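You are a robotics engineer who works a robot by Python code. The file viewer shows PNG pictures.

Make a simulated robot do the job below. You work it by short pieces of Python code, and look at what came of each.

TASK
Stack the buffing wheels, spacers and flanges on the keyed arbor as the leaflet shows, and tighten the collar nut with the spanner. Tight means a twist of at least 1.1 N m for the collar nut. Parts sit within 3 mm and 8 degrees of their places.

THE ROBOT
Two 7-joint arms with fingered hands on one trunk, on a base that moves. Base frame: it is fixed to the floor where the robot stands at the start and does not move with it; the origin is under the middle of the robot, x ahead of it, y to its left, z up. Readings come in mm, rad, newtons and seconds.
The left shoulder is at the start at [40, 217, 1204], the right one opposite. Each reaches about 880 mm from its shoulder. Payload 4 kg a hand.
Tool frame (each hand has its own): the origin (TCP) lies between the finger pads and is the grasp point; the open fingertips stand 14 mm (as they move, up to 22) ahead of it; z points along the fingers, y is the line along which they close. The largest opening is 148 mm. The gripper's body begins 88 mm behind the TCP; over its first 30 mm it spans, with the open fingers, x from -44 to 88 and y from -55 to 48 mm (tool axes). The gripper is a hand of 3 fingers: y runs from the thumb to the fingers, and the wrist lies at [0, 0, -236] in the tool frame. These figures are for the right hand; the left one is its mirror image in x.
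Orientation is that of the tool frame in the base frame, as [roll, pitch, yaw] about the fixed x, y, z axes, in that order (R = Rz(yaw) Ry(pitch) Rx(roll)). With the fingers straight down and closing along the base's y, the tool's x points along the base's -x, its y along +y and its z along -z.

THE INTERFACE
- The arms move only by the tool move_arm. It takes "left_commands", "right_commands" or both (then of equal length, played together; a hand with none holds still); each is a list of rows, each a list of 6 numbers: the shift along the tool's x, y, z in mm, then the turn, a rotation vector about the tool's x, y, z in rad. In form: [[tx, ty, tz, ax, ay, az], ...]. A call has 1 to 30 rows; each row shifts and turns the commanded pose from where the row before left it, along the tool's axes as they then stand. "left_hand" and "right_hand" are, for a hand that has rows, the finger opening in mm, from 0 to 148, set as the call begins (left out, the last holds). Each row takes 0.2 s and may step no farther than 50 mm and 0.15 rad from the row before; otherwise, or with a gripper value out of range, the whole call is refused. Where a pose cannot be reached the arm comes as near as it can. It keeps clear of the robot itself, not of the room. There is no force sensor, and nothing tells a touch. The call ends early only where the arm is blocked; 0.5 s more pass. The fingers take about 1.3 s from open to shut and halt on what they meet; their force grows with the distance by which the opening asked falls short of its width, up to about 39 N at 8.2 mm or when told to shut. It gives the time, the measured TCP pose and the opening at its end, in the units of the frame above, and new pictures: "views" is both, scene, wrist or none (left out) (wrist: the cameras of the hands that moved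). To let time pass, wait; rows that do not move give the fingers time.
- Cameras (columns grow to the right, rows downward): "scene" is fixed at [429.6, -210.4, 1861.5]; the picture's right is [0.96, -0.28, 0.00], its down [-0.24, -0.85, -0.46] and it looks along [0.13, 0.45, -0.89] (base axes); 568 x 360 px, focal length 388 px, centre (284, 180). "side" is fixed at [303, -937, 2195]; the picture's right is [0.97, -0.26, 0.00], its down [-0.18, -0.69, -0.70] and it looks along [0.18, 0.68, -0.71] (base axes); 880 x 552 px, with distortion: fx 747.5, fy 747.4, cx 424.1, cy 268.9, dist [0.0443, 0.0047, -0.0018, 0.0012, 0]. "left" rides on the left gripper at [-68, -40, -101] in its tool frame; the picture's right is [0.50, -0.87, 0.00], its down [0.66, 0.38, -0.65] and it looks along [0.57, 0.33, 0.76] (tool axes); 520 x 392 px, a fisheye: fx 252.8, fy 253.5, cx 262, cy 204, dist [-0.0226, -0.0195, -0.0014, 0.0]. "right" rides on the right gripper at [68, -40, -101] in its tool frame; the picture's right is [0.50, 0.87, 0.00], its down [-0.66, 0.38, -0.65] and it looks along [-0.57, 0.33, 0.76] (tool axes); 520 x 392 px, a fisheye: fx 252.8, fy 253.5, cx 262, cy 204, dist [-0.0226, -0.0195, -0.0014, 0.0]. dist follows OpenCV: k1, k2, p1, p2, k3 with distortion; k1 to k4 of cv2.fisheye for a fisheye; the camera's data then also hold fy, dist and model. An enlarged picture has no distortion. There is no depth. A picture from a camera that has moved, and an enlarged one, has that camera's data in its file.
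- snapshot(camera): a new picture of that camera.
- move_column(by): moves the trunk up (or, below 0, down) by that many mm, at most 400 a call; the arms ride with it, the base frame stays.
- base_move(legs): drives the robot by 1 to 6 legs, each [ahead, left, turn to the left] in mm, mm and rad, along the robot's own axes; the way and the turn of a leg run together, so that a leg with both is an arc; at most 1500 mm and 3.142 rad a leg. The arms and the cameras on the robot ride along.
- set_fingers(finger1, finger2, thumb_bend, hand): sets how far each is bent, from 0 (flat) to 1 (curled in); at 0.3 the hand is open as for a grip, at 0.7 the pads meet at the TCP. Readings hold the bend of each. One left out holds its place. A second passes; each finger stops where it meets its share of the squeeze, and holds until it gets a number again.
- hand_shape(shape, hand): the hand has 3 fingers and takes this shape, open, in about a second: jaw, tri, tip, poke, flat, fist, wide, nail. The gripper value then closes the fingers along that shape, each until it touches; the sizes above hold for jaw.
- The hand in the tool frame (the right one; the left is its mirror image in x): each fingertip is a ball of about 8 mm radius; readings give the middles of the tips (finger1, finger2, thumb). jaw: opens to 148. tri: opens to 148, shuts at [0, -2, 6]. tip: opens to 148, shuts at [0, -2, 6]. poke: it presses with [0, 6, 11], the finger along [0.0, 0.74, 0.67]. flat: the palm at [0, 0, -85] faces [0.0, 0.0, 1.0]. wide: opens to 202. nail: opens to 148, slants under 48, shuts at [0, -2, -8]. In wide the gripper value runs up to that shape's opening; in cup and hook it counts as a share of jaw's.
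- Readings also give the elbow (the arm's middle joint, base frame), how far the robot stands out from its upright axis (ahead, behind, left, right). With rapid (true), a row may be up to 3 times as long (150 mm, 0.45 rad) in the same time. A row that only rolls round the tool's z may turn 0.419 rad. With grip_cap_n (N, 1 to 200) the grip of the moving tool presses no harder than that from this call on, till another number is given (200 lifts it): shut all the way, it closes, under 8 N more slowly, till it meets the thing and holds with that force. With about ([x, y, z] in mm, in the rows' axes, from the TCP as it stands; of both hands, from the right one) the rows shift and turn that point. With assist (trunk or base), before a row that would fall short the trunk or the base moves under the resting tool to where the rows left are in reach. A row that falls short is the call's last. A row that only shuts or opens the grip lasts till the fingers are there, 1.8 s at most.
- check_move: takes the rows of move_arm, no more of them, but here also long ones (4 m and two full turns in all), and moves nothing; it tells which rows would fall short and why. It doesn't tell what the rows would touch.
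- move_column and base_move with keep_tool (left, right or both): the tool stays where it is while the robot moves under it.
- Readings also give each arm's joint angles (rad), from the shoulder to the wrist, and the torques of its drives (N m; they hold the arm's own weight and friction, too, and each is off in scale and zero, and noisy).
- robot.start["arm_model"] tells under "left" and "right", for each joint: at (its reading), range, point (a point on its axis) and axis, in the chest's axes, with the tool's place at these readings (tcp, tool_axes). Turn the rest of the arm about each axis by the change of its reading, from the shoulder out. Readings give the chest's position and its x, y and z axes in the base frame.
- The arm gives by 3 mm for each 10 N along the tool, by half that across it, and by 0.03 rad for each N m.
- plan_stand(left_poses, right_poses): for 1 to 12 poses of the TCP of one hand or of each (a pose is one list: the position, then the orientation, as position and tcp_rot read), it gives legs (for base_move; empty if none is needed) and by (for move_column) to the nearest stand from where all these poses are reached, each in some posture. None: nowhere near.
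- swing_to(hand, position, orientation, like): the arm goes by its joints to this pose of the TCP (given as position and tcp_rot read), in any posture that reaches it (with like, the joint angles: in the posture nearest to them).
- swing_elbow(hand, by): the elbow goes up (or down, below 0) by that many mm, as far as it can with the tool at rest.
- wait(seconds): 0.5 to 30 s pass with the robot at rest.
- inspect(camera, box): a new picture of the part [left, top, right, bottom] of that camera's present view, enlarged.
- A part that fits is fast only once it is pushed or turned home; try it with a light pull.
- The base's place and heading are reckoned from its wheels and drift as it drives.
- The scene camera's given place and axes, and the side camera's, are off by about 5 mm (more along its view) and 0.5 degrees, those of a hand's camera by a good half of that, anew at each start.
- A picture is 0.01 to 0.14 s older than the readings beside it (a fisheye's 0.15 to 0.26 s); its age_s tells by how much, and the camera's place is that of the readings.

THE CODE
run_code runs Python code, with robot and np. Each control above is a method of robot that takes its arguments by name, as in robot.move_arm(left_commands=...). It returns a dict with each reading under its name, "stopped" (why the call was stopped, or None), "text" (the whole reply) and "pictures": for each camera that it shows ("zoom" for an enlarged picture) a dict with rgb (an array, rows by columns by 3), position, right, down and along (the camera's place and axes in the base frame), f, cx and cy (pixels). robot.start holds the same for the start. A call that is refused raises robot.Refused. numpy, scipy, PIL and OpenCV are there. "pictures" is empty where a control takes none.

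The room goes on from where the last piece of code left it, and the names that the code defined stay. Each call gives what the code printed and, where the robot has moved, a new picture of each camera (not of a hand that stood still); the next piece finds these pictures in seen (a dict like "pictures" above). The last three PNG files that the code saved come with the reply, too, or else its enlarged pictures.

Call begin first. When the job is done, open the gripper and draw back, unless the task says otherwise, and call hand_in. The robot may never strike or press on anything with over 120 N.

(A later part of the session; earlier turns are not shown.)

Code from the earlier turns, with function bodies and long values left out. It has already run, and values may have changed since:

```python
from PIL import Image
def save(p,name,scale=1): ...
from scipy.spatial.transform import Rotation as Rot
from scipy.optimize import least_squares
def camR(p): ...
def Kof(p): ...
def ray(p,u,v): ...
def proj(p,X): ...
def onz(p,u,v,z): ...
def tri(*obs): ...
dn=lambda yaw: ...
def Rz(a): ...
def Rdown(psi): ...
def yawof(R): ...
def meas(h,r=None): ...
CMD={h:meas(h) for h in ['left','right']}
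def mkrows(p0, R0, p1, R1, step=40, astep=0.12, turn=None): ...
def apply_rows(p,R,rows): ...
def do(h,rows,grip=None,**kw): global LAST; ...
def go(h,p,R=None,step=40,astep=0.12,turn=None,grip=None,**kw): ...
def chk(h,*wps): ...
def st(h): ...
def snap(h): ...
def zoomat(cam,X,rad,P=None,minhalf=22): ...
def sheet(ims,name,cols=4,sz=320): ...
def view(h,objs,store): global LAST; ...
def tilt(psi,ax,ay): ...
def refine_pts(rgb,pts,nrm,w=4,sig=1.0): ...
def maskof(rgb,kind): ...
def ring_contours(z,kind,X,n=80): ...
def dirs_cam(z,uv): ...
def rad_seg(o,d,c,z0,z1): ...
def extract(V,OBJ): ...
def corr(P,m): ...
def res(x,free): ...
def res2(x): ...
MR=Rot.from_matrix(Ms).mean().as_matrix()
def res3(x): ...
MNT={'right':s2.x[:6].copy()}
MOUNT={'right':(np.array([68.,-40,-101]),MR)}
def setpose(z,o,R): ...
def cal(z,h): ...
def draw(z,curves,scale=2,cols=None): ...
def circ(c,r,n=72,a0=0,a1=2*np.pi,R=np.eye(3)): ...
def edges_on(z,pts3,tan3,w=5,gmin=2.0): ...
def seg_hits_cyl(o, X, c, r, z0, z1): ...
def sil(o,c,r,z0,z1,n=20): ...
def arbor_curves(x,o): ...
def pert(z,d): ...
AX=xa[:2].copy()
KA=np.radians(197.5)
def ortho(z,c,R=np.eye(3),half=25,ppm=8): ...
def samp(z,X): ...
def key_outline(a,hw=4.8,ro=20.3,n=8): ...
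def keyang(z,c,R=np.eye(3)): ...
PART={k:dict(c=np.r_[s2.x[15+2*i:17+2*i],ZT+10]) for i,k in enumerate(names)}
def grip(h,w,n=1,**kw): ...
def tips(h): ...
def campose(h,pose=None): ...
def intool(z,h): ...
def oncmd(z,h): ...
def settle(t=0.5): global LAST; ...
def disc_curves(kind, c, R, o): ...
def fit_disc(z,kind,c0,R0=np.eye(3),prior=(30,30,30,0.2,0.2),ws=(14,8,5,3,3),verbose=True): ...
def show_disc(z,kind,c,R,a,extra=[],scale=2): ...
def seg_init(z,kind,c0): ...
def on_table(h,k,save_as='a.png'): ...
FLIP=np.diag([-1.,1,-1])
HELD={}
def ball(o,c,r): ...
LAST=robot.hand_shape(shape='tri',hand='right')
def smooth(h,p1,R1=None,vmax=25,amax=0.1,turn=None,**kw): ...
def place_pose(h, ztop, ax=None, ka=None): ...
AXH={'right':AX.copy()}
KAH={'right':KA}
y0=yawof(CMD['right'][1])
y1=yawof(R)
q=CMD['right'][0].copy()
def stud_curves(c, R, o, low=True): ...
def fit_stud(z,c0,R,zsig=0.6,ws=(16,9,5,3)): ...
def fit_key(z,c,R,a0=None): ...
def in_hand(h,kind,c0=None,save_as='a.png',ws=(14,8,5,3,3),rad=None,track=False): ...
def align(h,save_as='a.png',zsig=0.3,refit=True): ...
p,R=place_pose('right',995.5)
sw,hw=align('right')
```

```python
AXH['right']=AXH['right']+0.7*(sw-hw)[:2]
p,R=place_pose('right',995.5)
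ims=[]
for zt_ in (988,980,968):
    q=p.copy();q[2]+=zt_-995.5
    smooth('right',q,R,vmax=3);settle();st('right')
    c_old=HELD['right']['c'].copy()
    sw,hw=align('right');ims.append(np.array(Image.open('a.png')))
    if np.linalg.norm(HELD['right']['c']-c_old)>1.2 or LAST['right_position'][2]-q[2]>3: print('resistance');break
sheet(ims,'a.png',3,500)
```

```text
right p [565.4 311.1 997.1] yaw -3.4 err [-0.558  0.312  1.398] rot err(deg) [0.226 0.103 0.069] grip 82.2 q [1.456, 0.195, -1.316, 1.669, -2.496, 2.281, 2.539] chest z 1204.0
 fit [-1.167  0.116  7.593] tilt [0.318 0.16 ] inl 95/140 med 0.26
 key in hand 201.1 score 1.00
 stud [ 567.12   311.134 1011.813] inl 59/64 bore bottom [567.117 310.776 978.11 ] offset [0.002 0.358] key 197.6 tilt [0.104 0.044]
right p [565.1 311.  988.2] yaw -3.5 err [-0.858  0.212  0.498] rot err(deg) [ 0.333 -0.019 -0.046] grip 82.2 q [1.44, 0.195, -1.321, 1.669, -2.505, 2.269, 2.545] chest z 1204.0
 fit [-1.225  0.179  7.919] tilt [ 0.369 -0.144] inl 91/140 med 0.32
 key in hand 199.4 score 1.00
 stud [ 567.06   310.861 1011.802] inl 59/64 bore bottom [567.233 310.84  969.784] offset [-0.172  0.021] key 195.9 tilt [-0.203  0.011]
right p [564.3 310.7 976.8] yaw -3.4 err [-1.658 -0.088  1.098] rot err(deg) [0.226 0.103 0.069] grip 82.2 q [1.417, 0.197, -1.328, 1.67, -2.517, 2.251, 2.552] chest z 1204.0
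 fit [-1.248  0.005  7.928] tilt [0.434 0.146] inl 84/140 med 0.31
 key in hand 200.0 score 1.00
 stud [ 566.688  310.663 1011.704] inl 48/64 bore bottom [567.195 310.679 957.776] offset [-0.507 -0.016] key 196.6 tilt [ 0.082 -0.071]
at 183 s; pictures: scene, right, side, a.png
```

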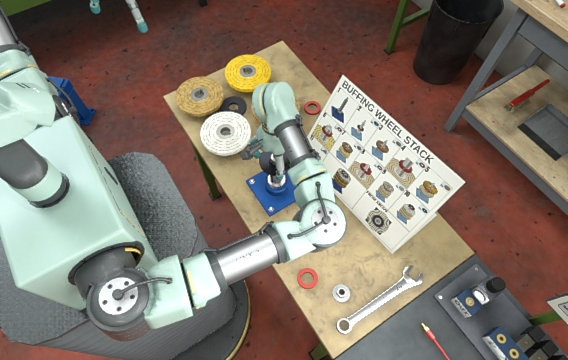

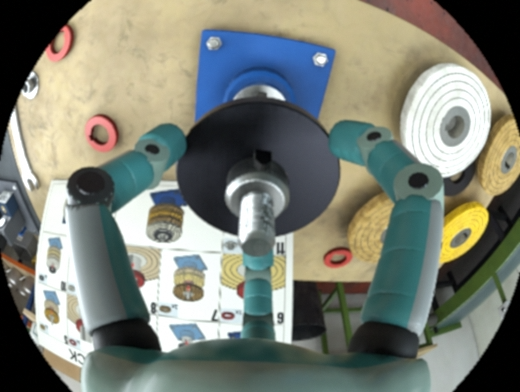

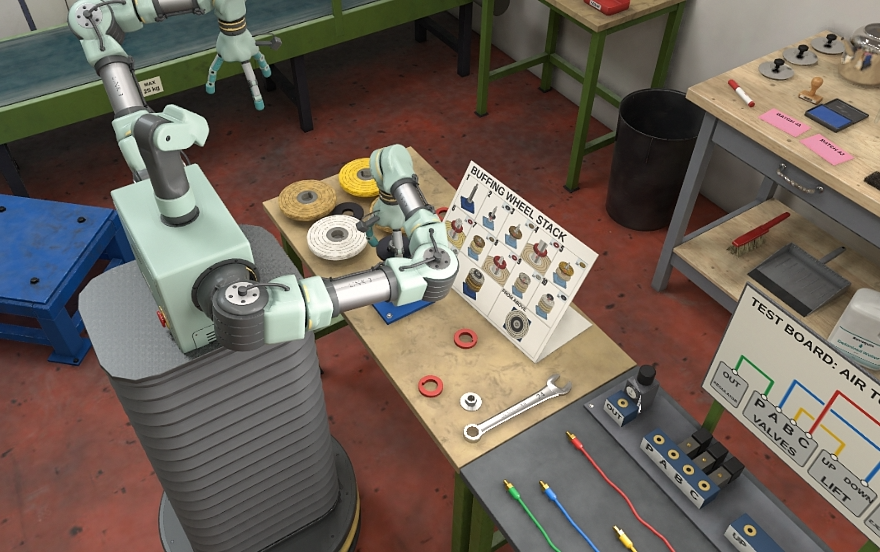

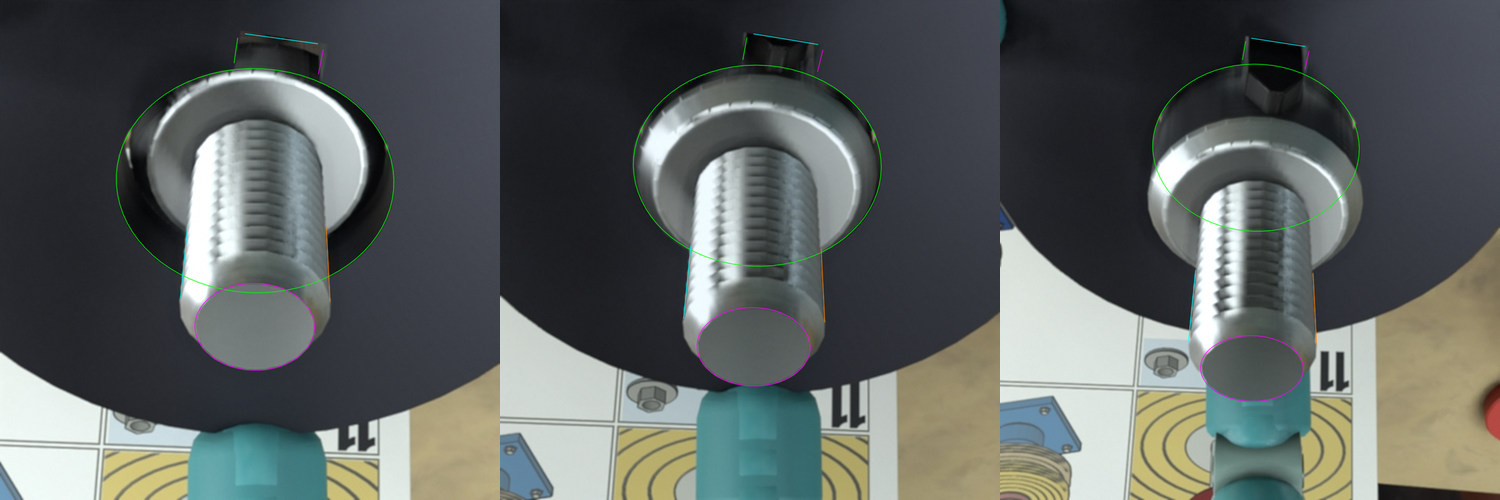

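```python
q=CMD['right'][0].copy();q[2]=932;q[0]-=0.2
smooth('right',q,vmax=8);settle();st('right')
im0=snap('right')
grip('right',84,3);settle();im1=snap('right');print(LAST['right_grip_width'])
grip('right',104,3);settle(1);im2=snap('right')
q[2]=1075;smooth('right',q,vmax=40);settle()
sheet([im0,im1,im2],'a.png',3,520)
z=oncmd(zoomat('right',[*AXH['right'],868],60),'right')
c,R_=fit_disc(z,'black',[*AXH['right'],868],prior=(2,2,5,.05,.05));save(show_disc(z,'black',c,R_,KA),'b.png',0.75)
save(zoomat('side',[*AX,890],110),'c.png')
```

```text
right p [564.7 310.  933.1] yaw -3.4 err [-1.058 -0.788  1.1  ] rot err(deg) [0.226 0.103 0.069] grip 77.5 q [1.335, 0.202, -1.356, 1.662, -2.559, 2.185, 2.567] chest z 1205.6
83.6
 fit [569.211 312.539 864.077] tilt [ 1.507 -3.997] inl 68/140 med 0.58
at 192 s; pictures: scene, right, side, a.png, b.png, c.png
```

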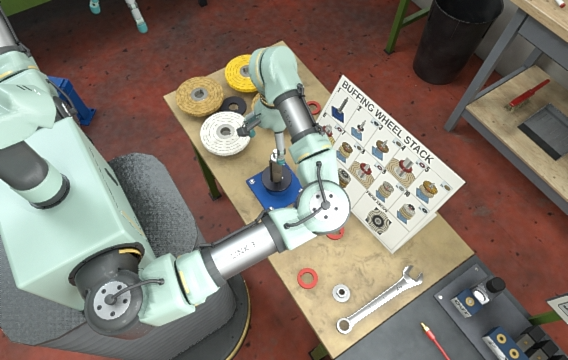

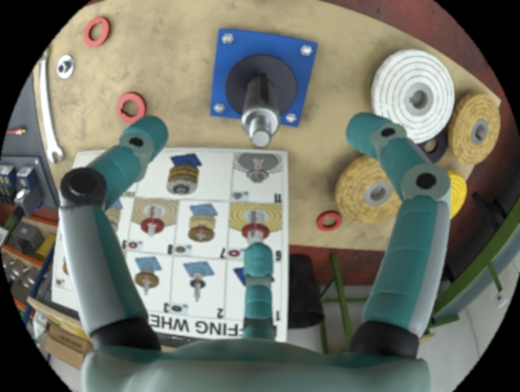

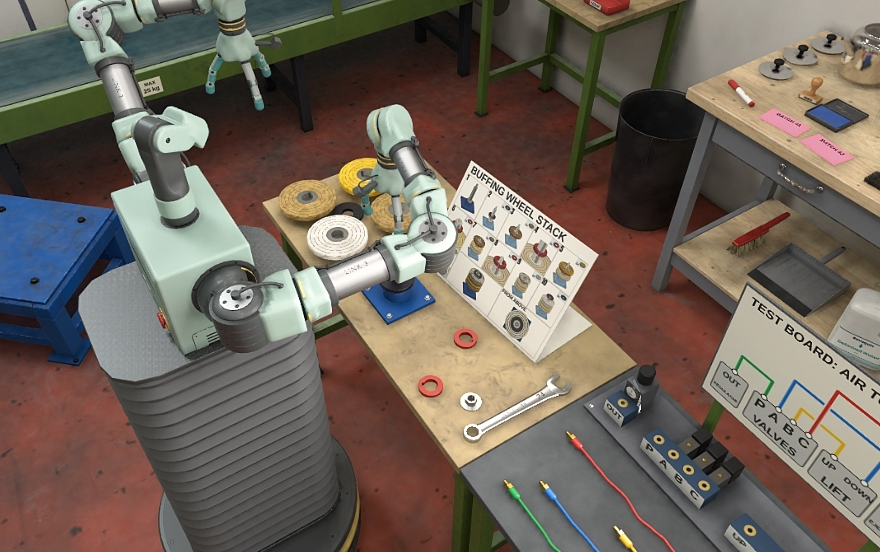

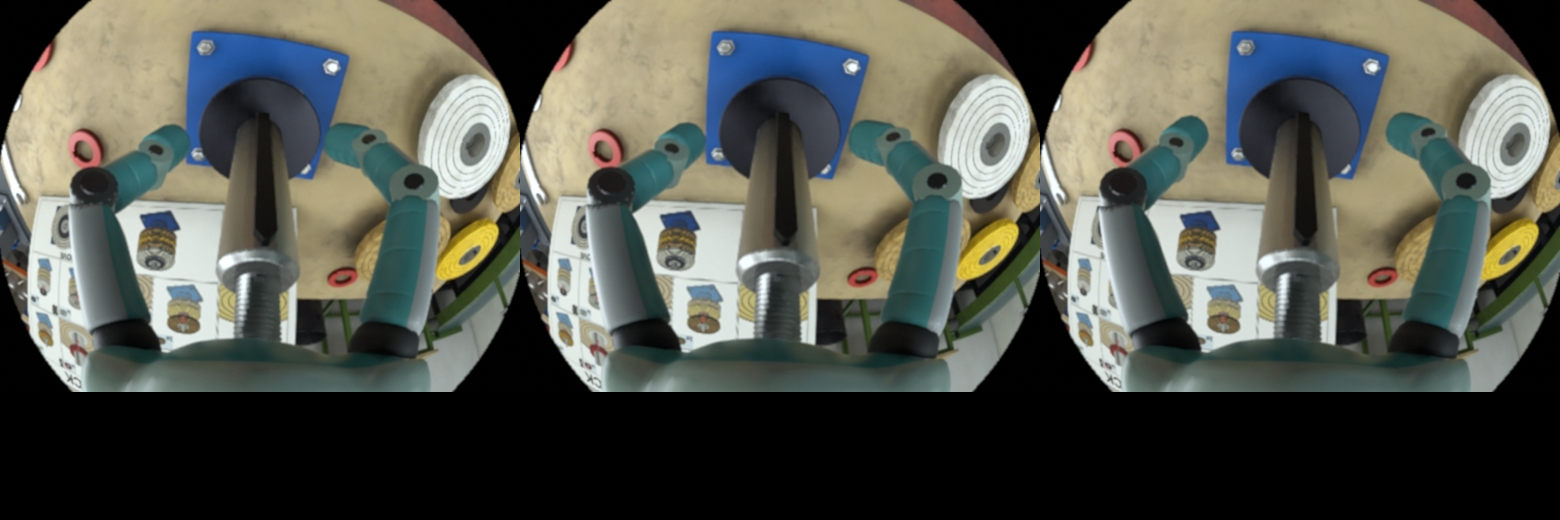

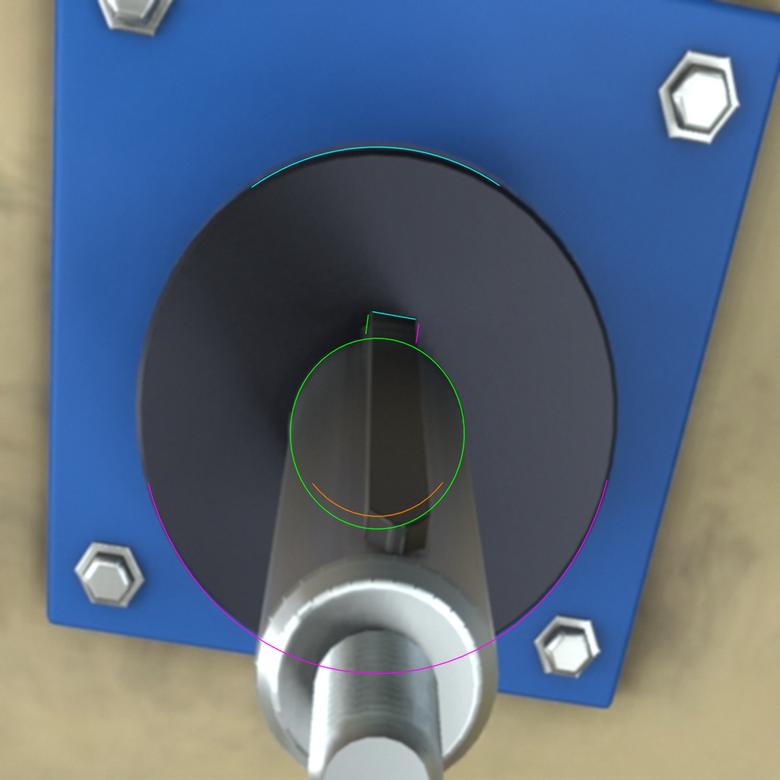

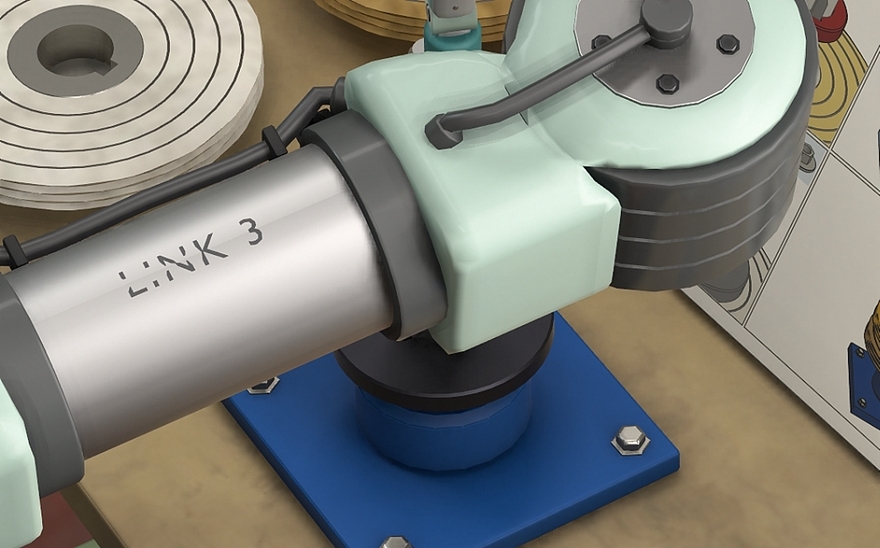

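```python
smooth('right',[520,-60,1075],0.3,vmax=45)
MX=np.diag([-1.,1,1]);ML=MX@MR@np.diag([-1.,1,1]);print(ML.T)
MOUNT['left']=(np.array([-68.,-40,-101]),ML);MNT['left']=np.zeros(6)
ps=[]
for i in range(3):
    settle();ps.append(meas('left'))
CMD['left']=(np.mean([p for p,R in ps],0),ps[-1][1])
print(chk('left',([500,600,1080],0.29)))
smooth('left',[500,600,1080],0.29,vmax=45);settle();st('left');print([l for l in LAST['text'].split('\n') if 'allow' in l])
for psi in (-2.5,-1.5,1.5,3.0):
    print(psi,chk('left',([500,600,1080],0.29+(psi-0.29)/2),([500,600,1080],psi)).split('\n')[0])
```

```text
[[ 0.5   -0.866  0.   ]
 [ 0.655  0.378 -0.654]
 [ 0.566  0.327  0.756]]
every row is in reach
left fingertips at the last pose, as now bent (base frame): [[555.0, 658.0, 1076.0], [419.0, 618.0, 1075.0], [522.0, 520.0, 1075.0]]
left p [ 499.8  598.2 1082.1] yaw 16.6 err [-0.2 -1.8  2.1] rot err(deg) [-0.065  0.1    0.034] grip 147.9 q [-0.738, 2.447, 0.628, 1.726, -1.393, 1.433, -1.36] chest z 1202.3
[]
-2.5 left hand would fall short: row 4, 5, 6 (row 4: joint 7 at its end (1 is at the shoulder); short by 0.0 mm and 0.209 rad; another posture of the arm reaches the last pose; with assist the robot looks for a place from which the rows are in reach)
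-1.5 left hand would fall short: row 4 (row 4: joint 7 at its end (1 is at the shoulder); short by 3.0 mm and 0.105 rad; another posture of the arm reaches the last pose; with assist the robot looks for a place from which the rows are in reach)
1.5 every row is in reach
3.0 every row is in reach
at 200 s; pictures: scene, right, left, side
```

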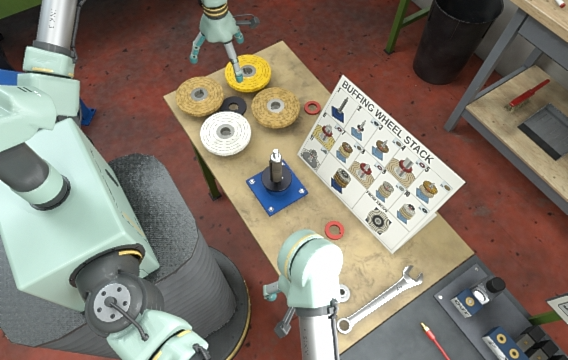

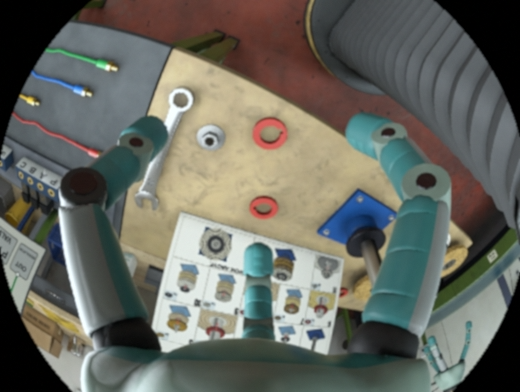

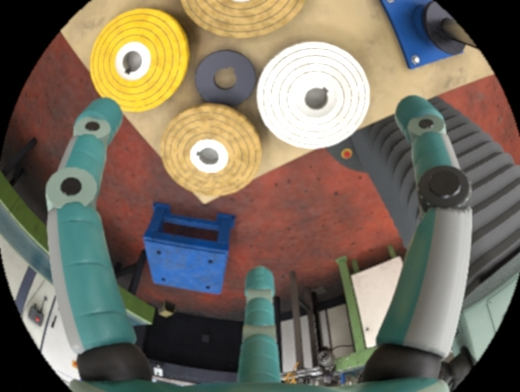

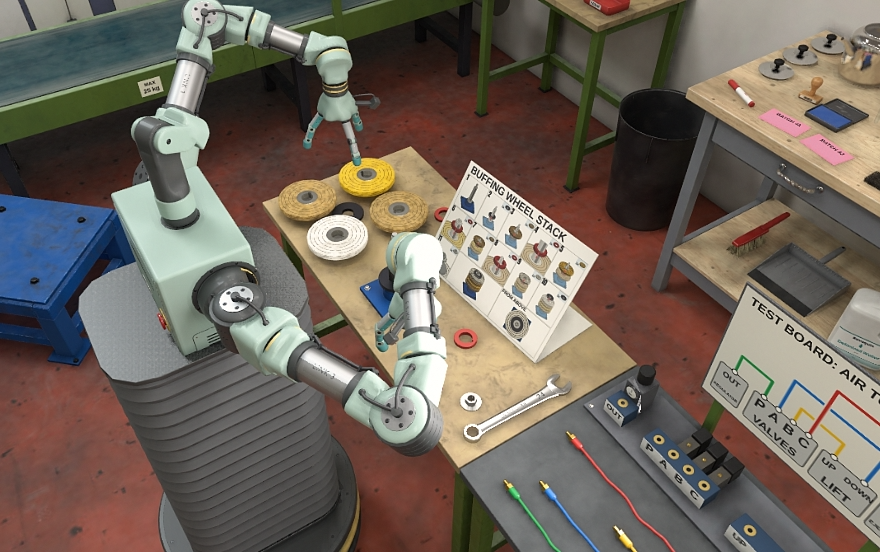

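```python
CMD['left']=(CMD['left'][0]+[-0.2,-1.5,1.5],CMD['left'][1])
OL=dict(fl1=([500,638,808],60),spc=([757,566,808],45),white=([458,514,865],95),brR=([635,568,865],95),yel=([580,732,865],95),brL=([398,686,865],95))
VL=[]
def viewL():
    v=view('left',OL,VL);v['cmd']=CMD['left'];st('left')
viewL()
seqL=[([520,620,960],Rdown(0.29)),([540,620,950],Rdown(1.5)),([560,620,960],Rdown(2.8)),([600,600,960],Rdown(4.0)),([600,600,980],tilt(3.2,0.0,-0.3)),([520,620,970],tilt(2.0,0.3,0)),([540,620,970],tilt(0.8,-0.3,-0.1)),([620,600,960],Rdown(-0.6))]
for p,R in seqL:
    t=chk('left',(p,R))
    if not t.startswith('every'): print(t);continue
    go('left',p,R);viewL()
sheet([v['z'].get(k) if v['z'].get(k) is not None else np.zeros((9,9,3),np.uint8) for k in OL for v in VL],'a.png',cols=len(VL),sz=190)
```

```text
left p [ 499.2  599.1 1081.8] yaw 16.6 err [-0.6  0.6  0.3] rot err(deg) [-0.065  0.1    0.034] grip 147.9 q [-0.738, 2.445, 0.627, 1.726, -1.393, 1.433, -1.361] chest z 1202.3
left p [519.5 622.5 960.1] yaw 16.5 err [-0.5  2.5  0.1] rot err(deg) [-0.065  0.1   -0.081] grip 147.9 q [-1.035, 2.428, 0.644, 1.658, -1.491, 1.203, -1.264] chest z 1205.1
left p [538.9 620.5 949.4] yaw 85.8 err [-1.1  0.5 -0.6] rot err(deg) [-0.112  0.042 -0.138] grip 147.9 q [-1.058, 2.499, 0.602, 1.58, -1.4, 1.15, -0.093] chest z 1203.5
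left p [559.6 621.5 960.5] yaw 160.4 err [-0.4  1.5  0.5] rot err(deg) [ 0.07   0.097 -0.023] grip 147.9 q [-1.061, 2.56, 0.581, 1.489, -1.319, 1.162, 1.14] chest z 1204.6
left hand would fall short: row 2, 3 (row 2: joint 1, 2 at its end (1 is at the shoulder); short by 5.0 mm and 0.07 rad; another posture of the arm reaches the last pose; with assist the robot looks for a place from which the rows are in reach)
left fingertips at the last pose, as now bent (base frame): [[584.0, 520.0, 954.0], [676.0, 627.0, 954.0], [537.0, 654.0, 954.0]]
left p [598.8 600.1 979.6] yaw -176.6 err [-1.2  0.1 -0.4] rot err(deg) [ 0.031 -0.086  0.172] grip 147.9 q [-0.986, 2.515, 0.576, 1.67, -1.449, 0.805, 1.888] chest z 1204.4
left p [517.6 619.8 970.1] yaw 113.7 err [-2.4 -0.2  0.1] rot err(deg) [-0.065 -0.005  0.067] grip 147.9 q [-0.99, 2.562, 0.604, 1.801, -1.792, 1.283, 0.777] chest z 1204.4
left p [538.  619.5 969.5] yaw 46.9 err [-2.  -0.5 -0.5] rot err(deg) [ 0.07   0.1   -0.186] grip 147.9 q [-1.119, 2.306, 0.761, 1.492, -1.213, 1.206, -1.093] chest z 1204.4
left hand would fall short: row 2, 3, 4 (row 2: joint 1, 2 at its end (1 is at the shoulder); short by 6.0 mm and 0.052 rad; another posture of the arm reaches the last pose; with assist the robot looks for a place from which the rows are in reach)
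left fingertips at the last pose, as now bent (base frame): [[701.0, 594.0, 954.0], [584.0, 674.0, 954.0], [573.0, 532.0, 954.0]]
at 223 s; pictures: scene, left, side, a.png
```

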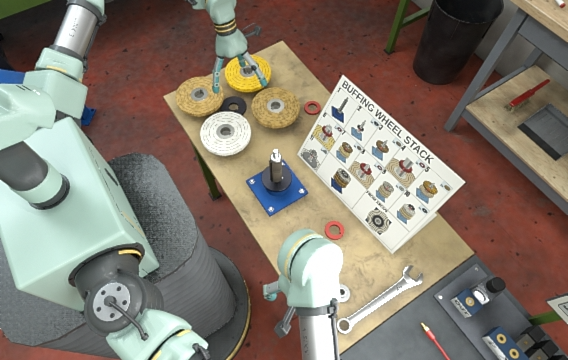

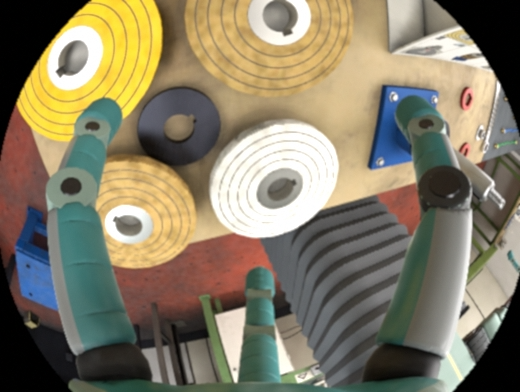

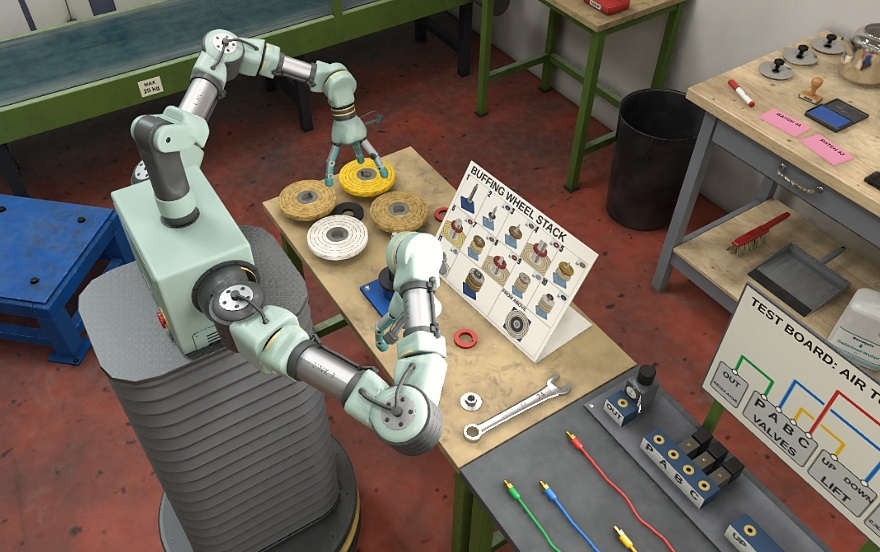

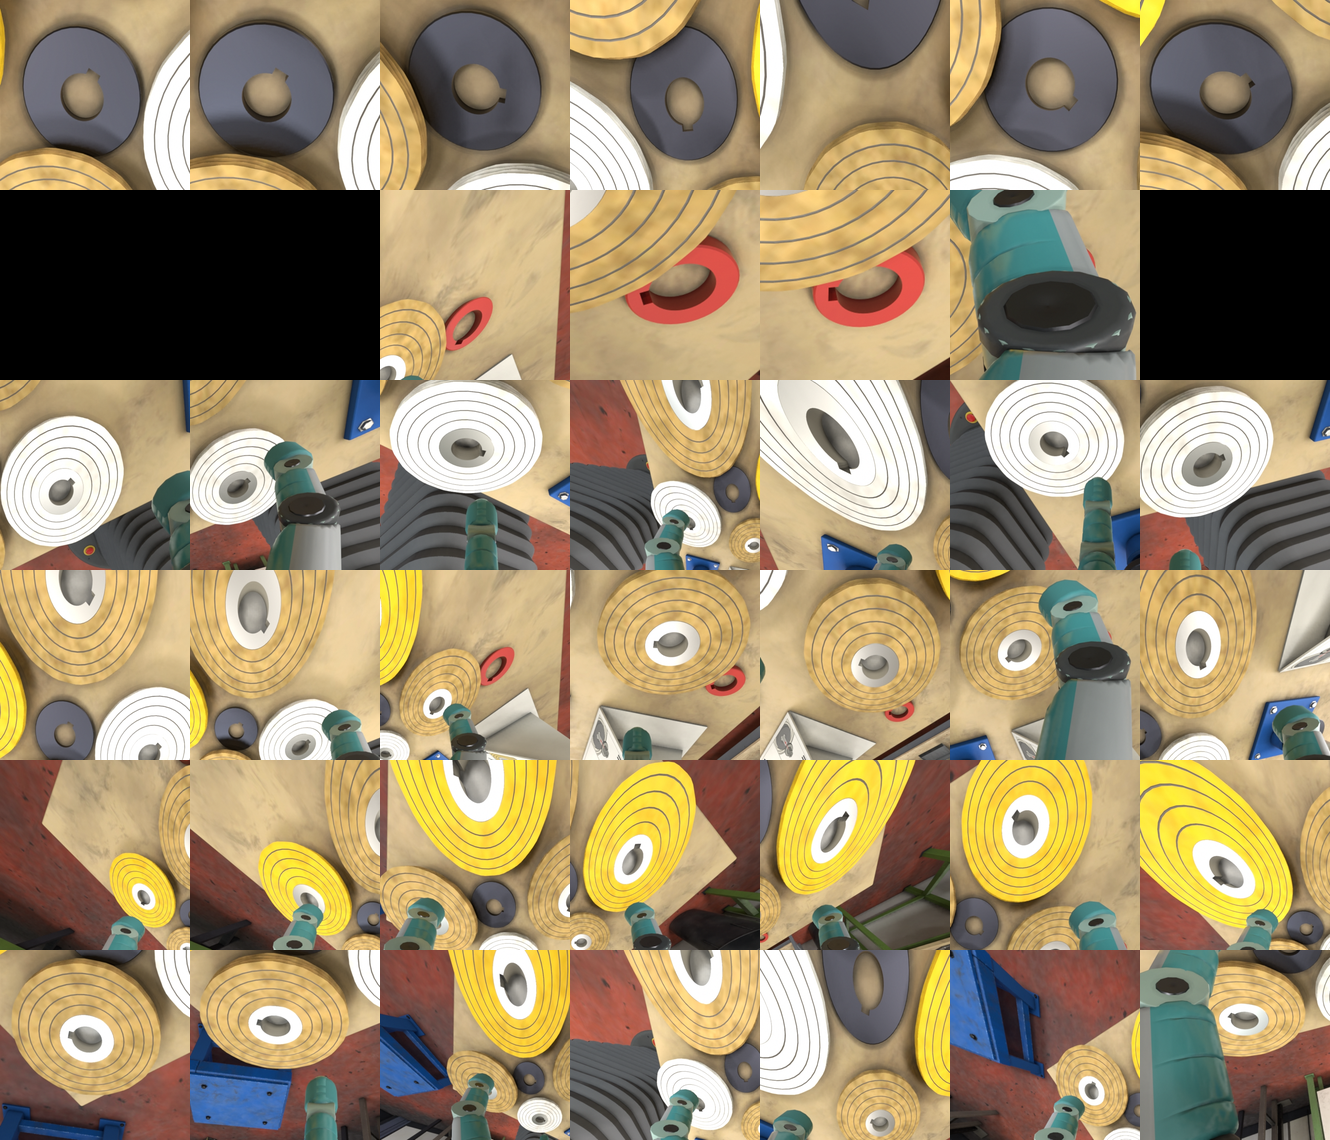

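```python
print(chk('left',([480,620,1150],0.29),([330,680,1220],0.29)))
smooth('left',[480,620,1150],0.29,vmax=45);smooth('left',[330,680,1220],0.29,vmax=45);st('left')
def rpy(R): return [float(x) for x in Rot.from_matrix(R).as_euler('xyz')]
try:
    LAST=robot.swing_to(hand='left',position=[380,640,1200],orientation=rpy(Rdown(2.5)),like=[2.2,1.0,-1.7,2.0,-1.7,2.0,0.0]);print(LAST['text'])
    CMD['left']=(np.array([380,640,1200.]),Rdown(2.5));st('left')
except robot.Refused as e: print(e)
```

```text
every row is in reach
left fingertips at the last pose, as now bent (base frame): [[385.0, 740.0, 1214.0], [249.0, 699.0, 1214.0], [352.0, 601.0, 1214.0]]
left p [ 327.3  680.3 1219.5] yaw 16.4 err [-2.7  0.3 -0.5] rot err(deg) [ 0.055  0.136 -0.253] grip 147.9 q [-0.047, 2.201, 0.298, 1.806, -1.559, 1.979, -1.861] chest z 1204.1
time: 233.2
left_position: [379.3, 640.1, 1199.8]
left_tcp_rot: [-3.141, 0.002, -0.642]
left_grip_width: 147.9
left_shape: jaw
left_bend: [0.3, 0.3, 0.3]
left_fingertips: [[-70.9, 41.2, 5.8], [70.7, 40.9, 5.6], [0.4, -81.9, 6.0]]
left_joint angles: [2.382, 1.112, -1.862, 1.834, -2.059, 2.449, 0.438]
left_joint torques: [10.0, -9.77, 5.19, -1.12, -0.08, -0.15, -0.25]
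left_elbow: [129.3, 728.9, 1331.7]
right_position: [519.2, -61.9, 1075.7]
right_tcp_rot: [3.137, 0.001, -2.841]
right_grip_width: 102.8
right_shape: tri
right_bend: [0.42, 0.42, 0.43]
right_fingertips: [[52.1, 30.3, 5.8], [-51.5, 30.1, 6.3], [-0.3, -59.9, 5.2]]
right_joint angles: [1.62, 1.279, -1.182, 2.325, -2.149, 2.379, 1.763]
right_joint torques: [7.49, -1.47, 4.38, -1.17, -0.01, -0.1, 0.05]
right_elbow: [439.6, -317.3, 1224.6]
trunk travel left (down, up): [-376.0, 130.0]
robot x, y, heading: [113.4, 162.9, 0.29]
stands out: [465.0, 276.0, 604.0, 629.0]
chest position: [120.8, 170.3, 1202.6]
chest axes: [[0.9581, 0.2863, -0.0031], [-0.2863, 0.9581, 0.0001], [0.003, 0.0008, 1.0]]
left p [ 379.3  640.1 1199.8] yaw 143.2 err [-0.7  0.1 -0.2] rot err(deg) [ 0.096  0.071 -0.023] grip 147.9 q [2.382, 1.112, -1.862, 1.834, -2.059, 2.449, 0.438] chest z 1202.6
at 233 s; pictures: scene, left, side
```

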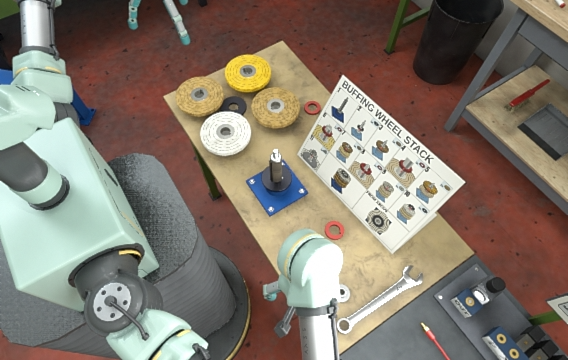

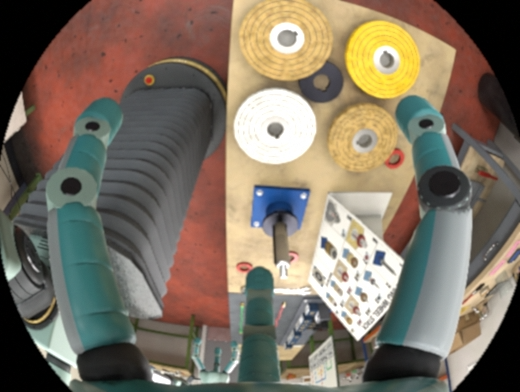

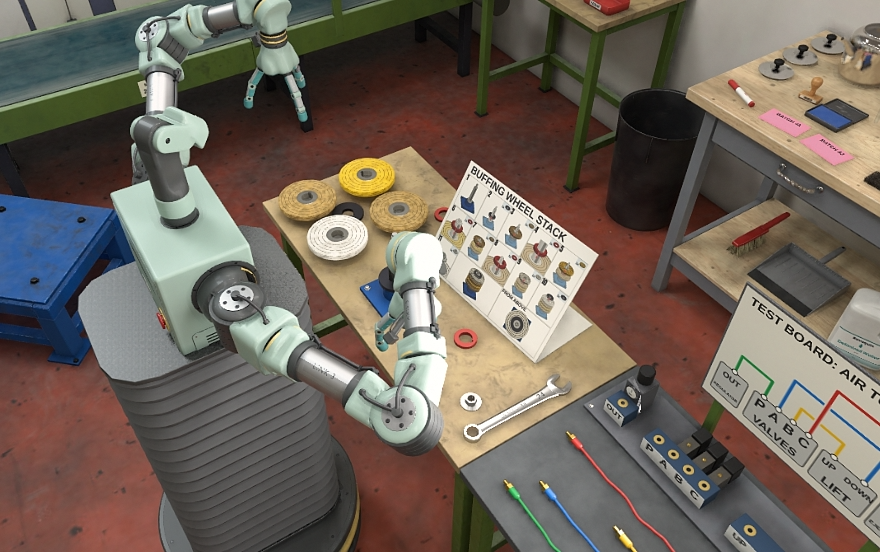

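```python
OA2=dict(top=([*AX,995],36),low=([*AX,868],58))
VAL=[]
print(chk('left',([480,500,1120],2.5),([*AX,1100],2.5),([*AX,1040],2.5)).split('\n')[0])
smooth('left',[480,500,1120],2.5,vmax=45);smooth('left',[*AX,1100],2.5,vmax=45)
for p,R in [([*AX,1090],Rdown(2.5)),([*AX,1030],Rdown(4.1)),([*AX,1080],tilt(4.1,0.25,0)),([*AX,1030],Rdown(2.5)),([*AX,1030],Rdown(1.0)),([*AX,1080],tilt(1.0,-0.25,-0.1)),([*AX,1030],Rdown(-0.4))]:
    t=chk('left',(p,R))
    if not t.startswith('every'): print(t);continue
    go('left',p,R);v=view('left',OA2,VAL);v['cmd']=CMD['left'];st('left')
sheet([v['z'][k] for k in OA2 for v in VAL],'a.png',cols=len(VAL),sz=220)
```

```text
every row is in reach
left p [ 566.2  312.  1091.4] yaw 143.2 err [-0.163 -0.278  1.4  ] rot err(deg) [ 0.041  0.112 -0.023] grip 147.9 q [1.848, 0.248, -1.562, 1.623, -1.958, 1.997, 1.363] chest z 1203.9
left p [ 566.7  312.5 1029.7] yaw -125.1 err [ 0.337  0.222 -0.3  ] rot err(deg) [0.151 0.215 0.034] grip 147.9 q [1.62, 0.251, -1.431, 1.677, -2.241, 2.126, 2.941] chest z 1203.9
left p [ 567.1  311.7 1081. ] yaw -124.4 err [ 0.737 -0.578  1.   ] rot err(deg) [-0.197  0.202 -0.075] grip 147.9 q [1.834, 0.115, -1.583, 1.58, -2.238, 2.283, 2.862] chest z 1203.9
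left p [ 566.7  310.6 1029.2] yaw 143.2 err [ 0.337 -1.678 -0.8  ] rot err(deg) [-0.039  0.101 -0.081] grip 147.9 q [1.763, 0.255, -1.632, 1.674, -1.983, 1.864, 1.456] chest z 1203.9
left p [ 566.8  311.3 1029. ] yaw 57.4 err [ 0.437 -0.978 -1.   ] rot err(deg) [0.304 0.05  0.092] grip 147.9 q [1.854, 0.243, -1.759, 1.674, -1.84, 1.721, 0.003] chest z 1203.9
left p [ 566.5  312.1 1079.9] yaw 58.6 err [ 0.137 -0.178 -0.1  ] rot err(deg) [-0.031  0.049  0.273] grip 147.9 q [1.826, 0.419, -1.587, 1.775, -1.772, 1.6, 0.021] chest z 1203.9
left p [ 566.8  311.5 1029.8] yaw -22.8 err [ 0.437 -0.778 -0.2  ] rot err(deg) [ 0.084 -0.035  0.138] grip 147.9 q [1.894, 0.236, -1.813, 1.679, -1.773, 1.653, -1.379] chest z 1203.9
at 262 s; pictures: scene, left, side, a.png
```

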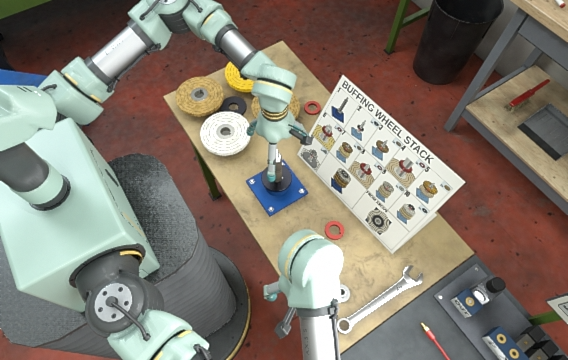

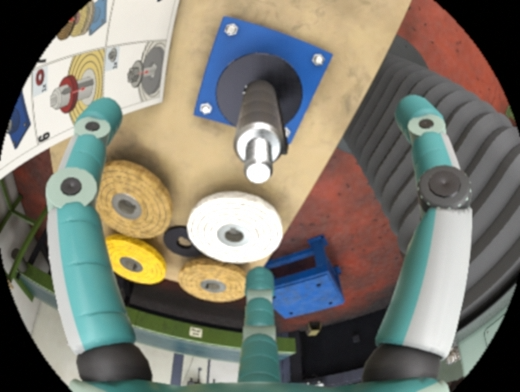

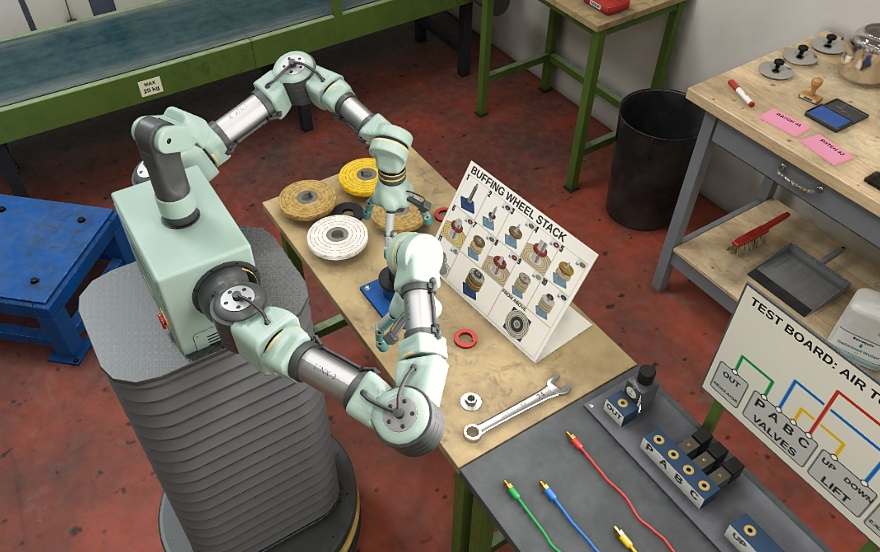

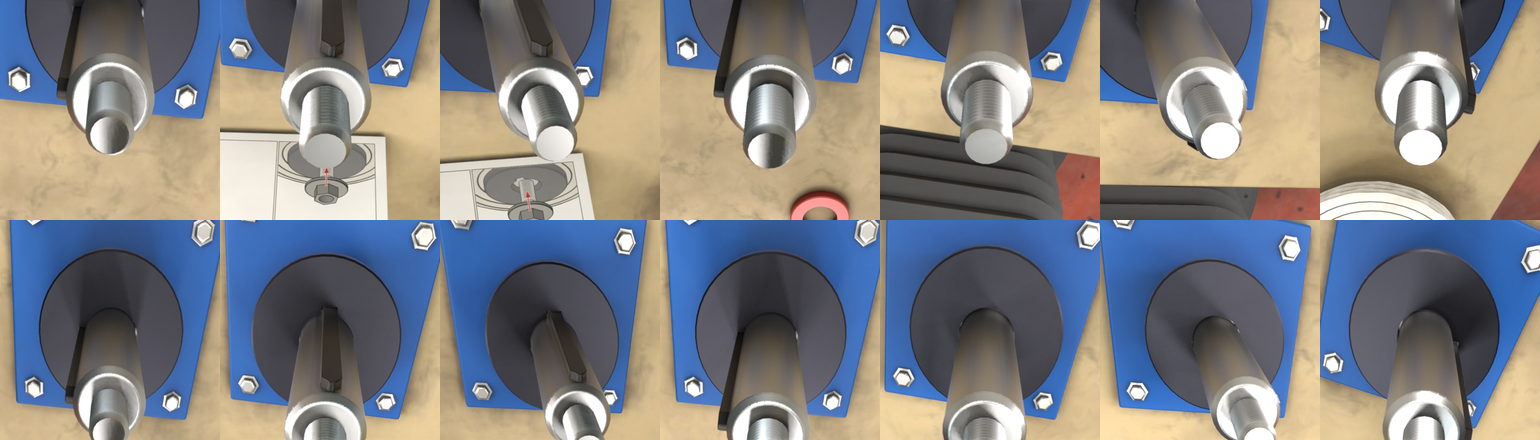

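```python
k_=520/220
stp=np.array([(110,134),(103,150),(116,143),(110,150),(105,146),(120,141),(99,147)])*k_
flp=np.array([(111,109),(106,113),(111,113),(111,110),(106,107),(114,111),(104,108)])*k_
def withm(z,m): return setpose(z,*corr(z,m))
def f(m): return np.r_[np.concatenate([proj(withm(v['z']['top'],m),[*AX,1012])[0]-stp[i] for i,v in enumerate(VAL)])/3,np.concatenate([proj(withm(v['z']['low'],m),[*AX,865])[0]-flp[i] for i,v in enumerate(VAL)])/6,m[:3]/3,m[3:]/0.005]
s=least_squares(f,np.zeros(6));m0=s.x;print(m0[:3],np.degrees(m0[3:]),np.abs(s.fun).mean())
EL=[e for e in extract(VL,OL) if e[1]=='fl1' and e[0]!=4]
def curvesL(x,o):
    cx,cy,zs,zf,fx,fy=x;c=np.array([cx,cy]);a=np.arctan2(o[1]-cy,o[0]-cx)
    b=np.arccos(44.9/np.hypot(*(o[:2]-c)))-0.1
    return [circ([cx,cy,zs],6.16,40)]+sil(o,c,7.88,zs-22,zs-4,8)+sil(o,c,15.98,900,zs-33,16)+[circ([cx,cy,zs-31.4],15.98,10,a+1.7,a+2.3),circ([cx,cy,zs-31.4],15.98,10,a-2.3,a-1.7),
       circ([fx,fy,zf-9.05],44.9,20,a-b,a+b),circ([fx,fy,zf-.9],44.9,15,a+b+.3,a+2.4),circ([fx,fy,zf-.9],44.9,15,a-2.4,a-b-.3)]
xl=np.r_[m0,AX,1012,868,AX,500,638,798.4];dl=np.zeros((len(VAL)+len(VL),6))
for w in (16,10,6,4,3):
    obs=[]
    for vi,v in enumerate(VAL):
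        for k in ('top','low'):
            z0=v['z'][k];z=pert(withm(z0,xl[:6]),dl[vi]);o=z['position'];cur=curvesL(xl[6:12],o)
            P=np.vstack(cur);Tn=np.vstack([np.gradient(c,axis=0) for c in cur]);ids=np.concatenate([[i]*len(c) for i,c in enumerate(cur)])
            p,n,ok=edges_on(z,P,Tn/np.linalg.norm(Tn,axis=1)[:,None],w=w)
            da=(np.arctan2(o[1]-AX[1],o[0]-AX[0])-KA+np.pi)%(2*np.pi)-np.pi
            if 0.7<abs(da)<2.3: ok&=ids!=(4 if da>0 else 3)
            obs.append((vi,z0,p,n,ok))
    def f(x):
        out=[];d=x[15:].reshape(-1,6)
        for vi,z0,p,n,ok in obs:
            z=pert(withm(z0,x[:6]),d[vi]);uv=proj(z,np.vstack(curvesL(x[6:12],z['position'])))
            r=((uv-p)*n).sum(1)[ok]/(w/5);out.append(np.sign(r)*np.sqrt(np.log1p(r*r))/3)
        for vi,k,do_,di in EL:
            z=pert(withm(VL[vi]['P'],x[:6]),d[len(VAL)+vi]);o=z['position'];R=camR(z).T
            r=np.r_[rad_seg(o,do_@R.T,x[12:14],x[14]+.9,x[14]+9.05)[0]-44.9,rad_seg(o,di@R.T,x[12:14],x[14],x[14]+9.95)[1]-16.43]/(w/20)
            out.append(np.sign(r)*np.sqrt(np.log1p(r*r))/3)
        return np.r_[np.concatenate(out),d[:,:3].ravel()/0.5,d[:,3:].ravel()/1.5,x[:3]/3,x[3:6]/.006,(x[8]-1012)/1.0,(x[10:12]-x[6:8])/0.4]
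    s=least_squares(f,np.r_[xl,dl.ravel()],x_scale='jac',max_nfev=12);xl=s.x[:15];dl=s.x[15:].reshape(-1,6)
    print(xl[:3],np.degrees(xl[3:6]),xl[6:])
print(dl.std(0));MNT['left']=xl[:6].copy()
sheet([draw(pert(cal(v['z'][k],'left'),dl[vi]),curvesL(xl[6:12],pert(cal(v['z'][k],'left'),dl[vi])['position']),1) for k in ('top','low') for vi,v in list(enumerate(VAL))[1:7:2]],'a.png',3,400)
```

```text
[ 1.807 -5.34   8.51 ] [-1.382 -0.053 -0.064] 1.6459798275139403
[ 1.381 -2.342  8.148] [-0.355  0.15   0.154] [ 567.318  312.534 1013.     869.863  567.673  312.627  505.172  648.553  798.692]
[ 1.28  -1.545  9.015] [-0.081  0.181  0.135] [ 567.332  312.522 1013.326  869.544  567.873  312.667  505.311  648.54   798.194]
[ 1.176 -1.214  9.688] [0.051 0.215 0.1  ] [ 567.329  312.493 1013.495  869.038  567.872  312.677  505.41   648.498  798.104]
[ 1.103 -1.215  9.872] [0.061 0.247 0.07 ] [ 567.332  312.486 1013.514  868.991  567.876  312.683  505.473  648.471  798.261]
[ 1.055 -1.289  9.949] [0.047 0.267 0.052] [ 567.326  312.485 1013.504  869.023  567.861  312.687  505.506  648.448  798.352]
[0.277 0.239 0.265 0.898 0.667 0.125]
at 262 s; pictures: a.png
```

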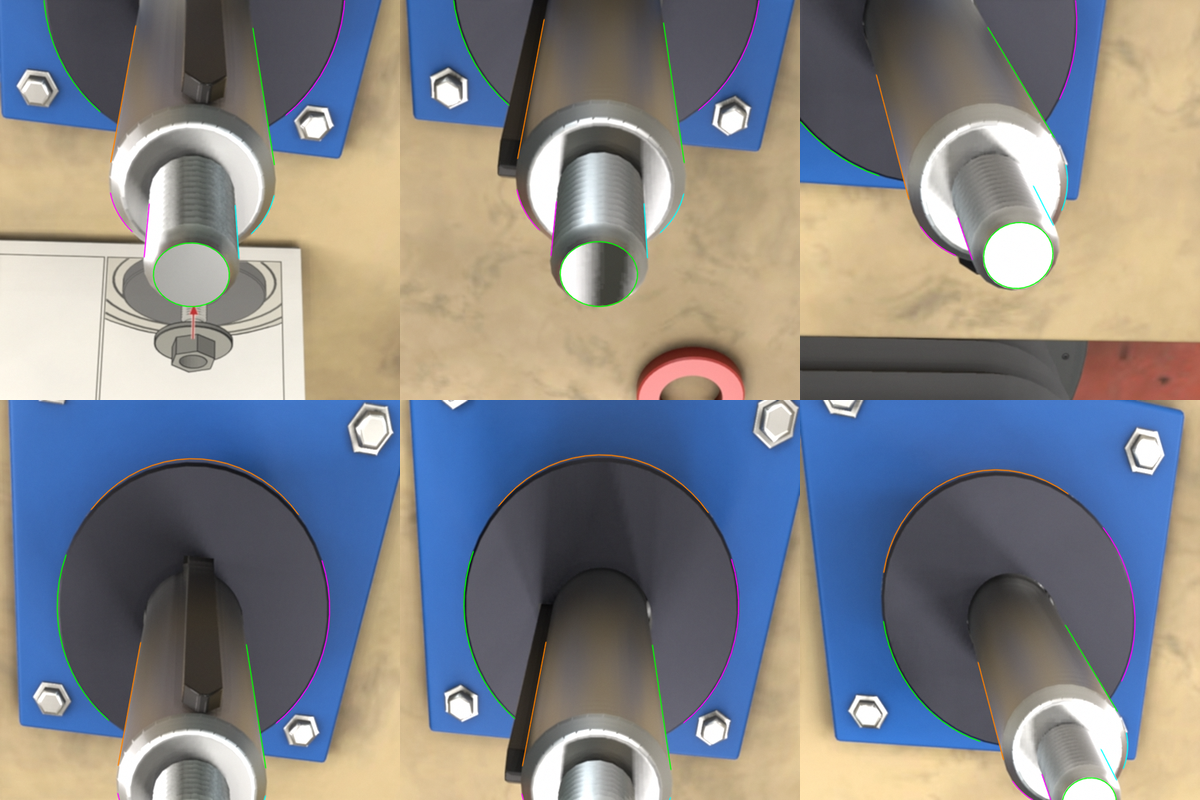

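```python
AXH['left']=xl[6:8].copy();KAH['left']=KA;ZS={'right':1012.0,'left':1013.0}
PART['fl1']=dict(c=np.r_[xl[12:14],808.4])
smooth('left',[*AX,1090],1.0,vmax=45);smooth('left',[560,520,1090],2.5,vmax=45)
VW=[];OW=dict(all=([638,578,865],100),hub=([638,578,865],45))
for p,R in [([636,575,960],Rdown(3.6)),([636,575,930],Rdown(2.2)),([636,575,930],Rdown(0.8))]:
    t=chk('left',(p,R))
    if not t.startswith('every'): print(t);continue
    go('left',p,R);v=view('left',OW,VW);v['cmd']=CMD['left'];st('left')
sheet([v['z'][k] for k in OW for v in VW],'a.png',cols=len(VW),sz=520)
```

```text
left p [634.9 574.7 960.4] yaw -153.7 err [-1.1 -0.3  0.4] rot err(deg) [0.082 0.169 0.034] grip 147.9 q [1.614, 0.543, -1.681, 1.176, -2.073, 1.817, 1.799] chest z 1203.6
left p [635.  575.3 930.8] yaw 126.1 err [-1.   0.3  0.8] rot err(deg) [-0.016  0.314  0.092] grip 147.9 q [1.625, 0.531, -1.81, 1.169, -1.951, 1.672, 0.456] chest z 1203.6
left p [636.5 575.  930.8] yaw 45.8 err [0.5 0.  0.8] rot err(deg) [ 0.186  0.027 -0.08 ] grip 147.9 q [1.672, 0.517, -1.913, 1.169, -1.85, 1.595, -0.922] chest z 1203.6
at 282 s; pictures: scene, left, side, a.png
```

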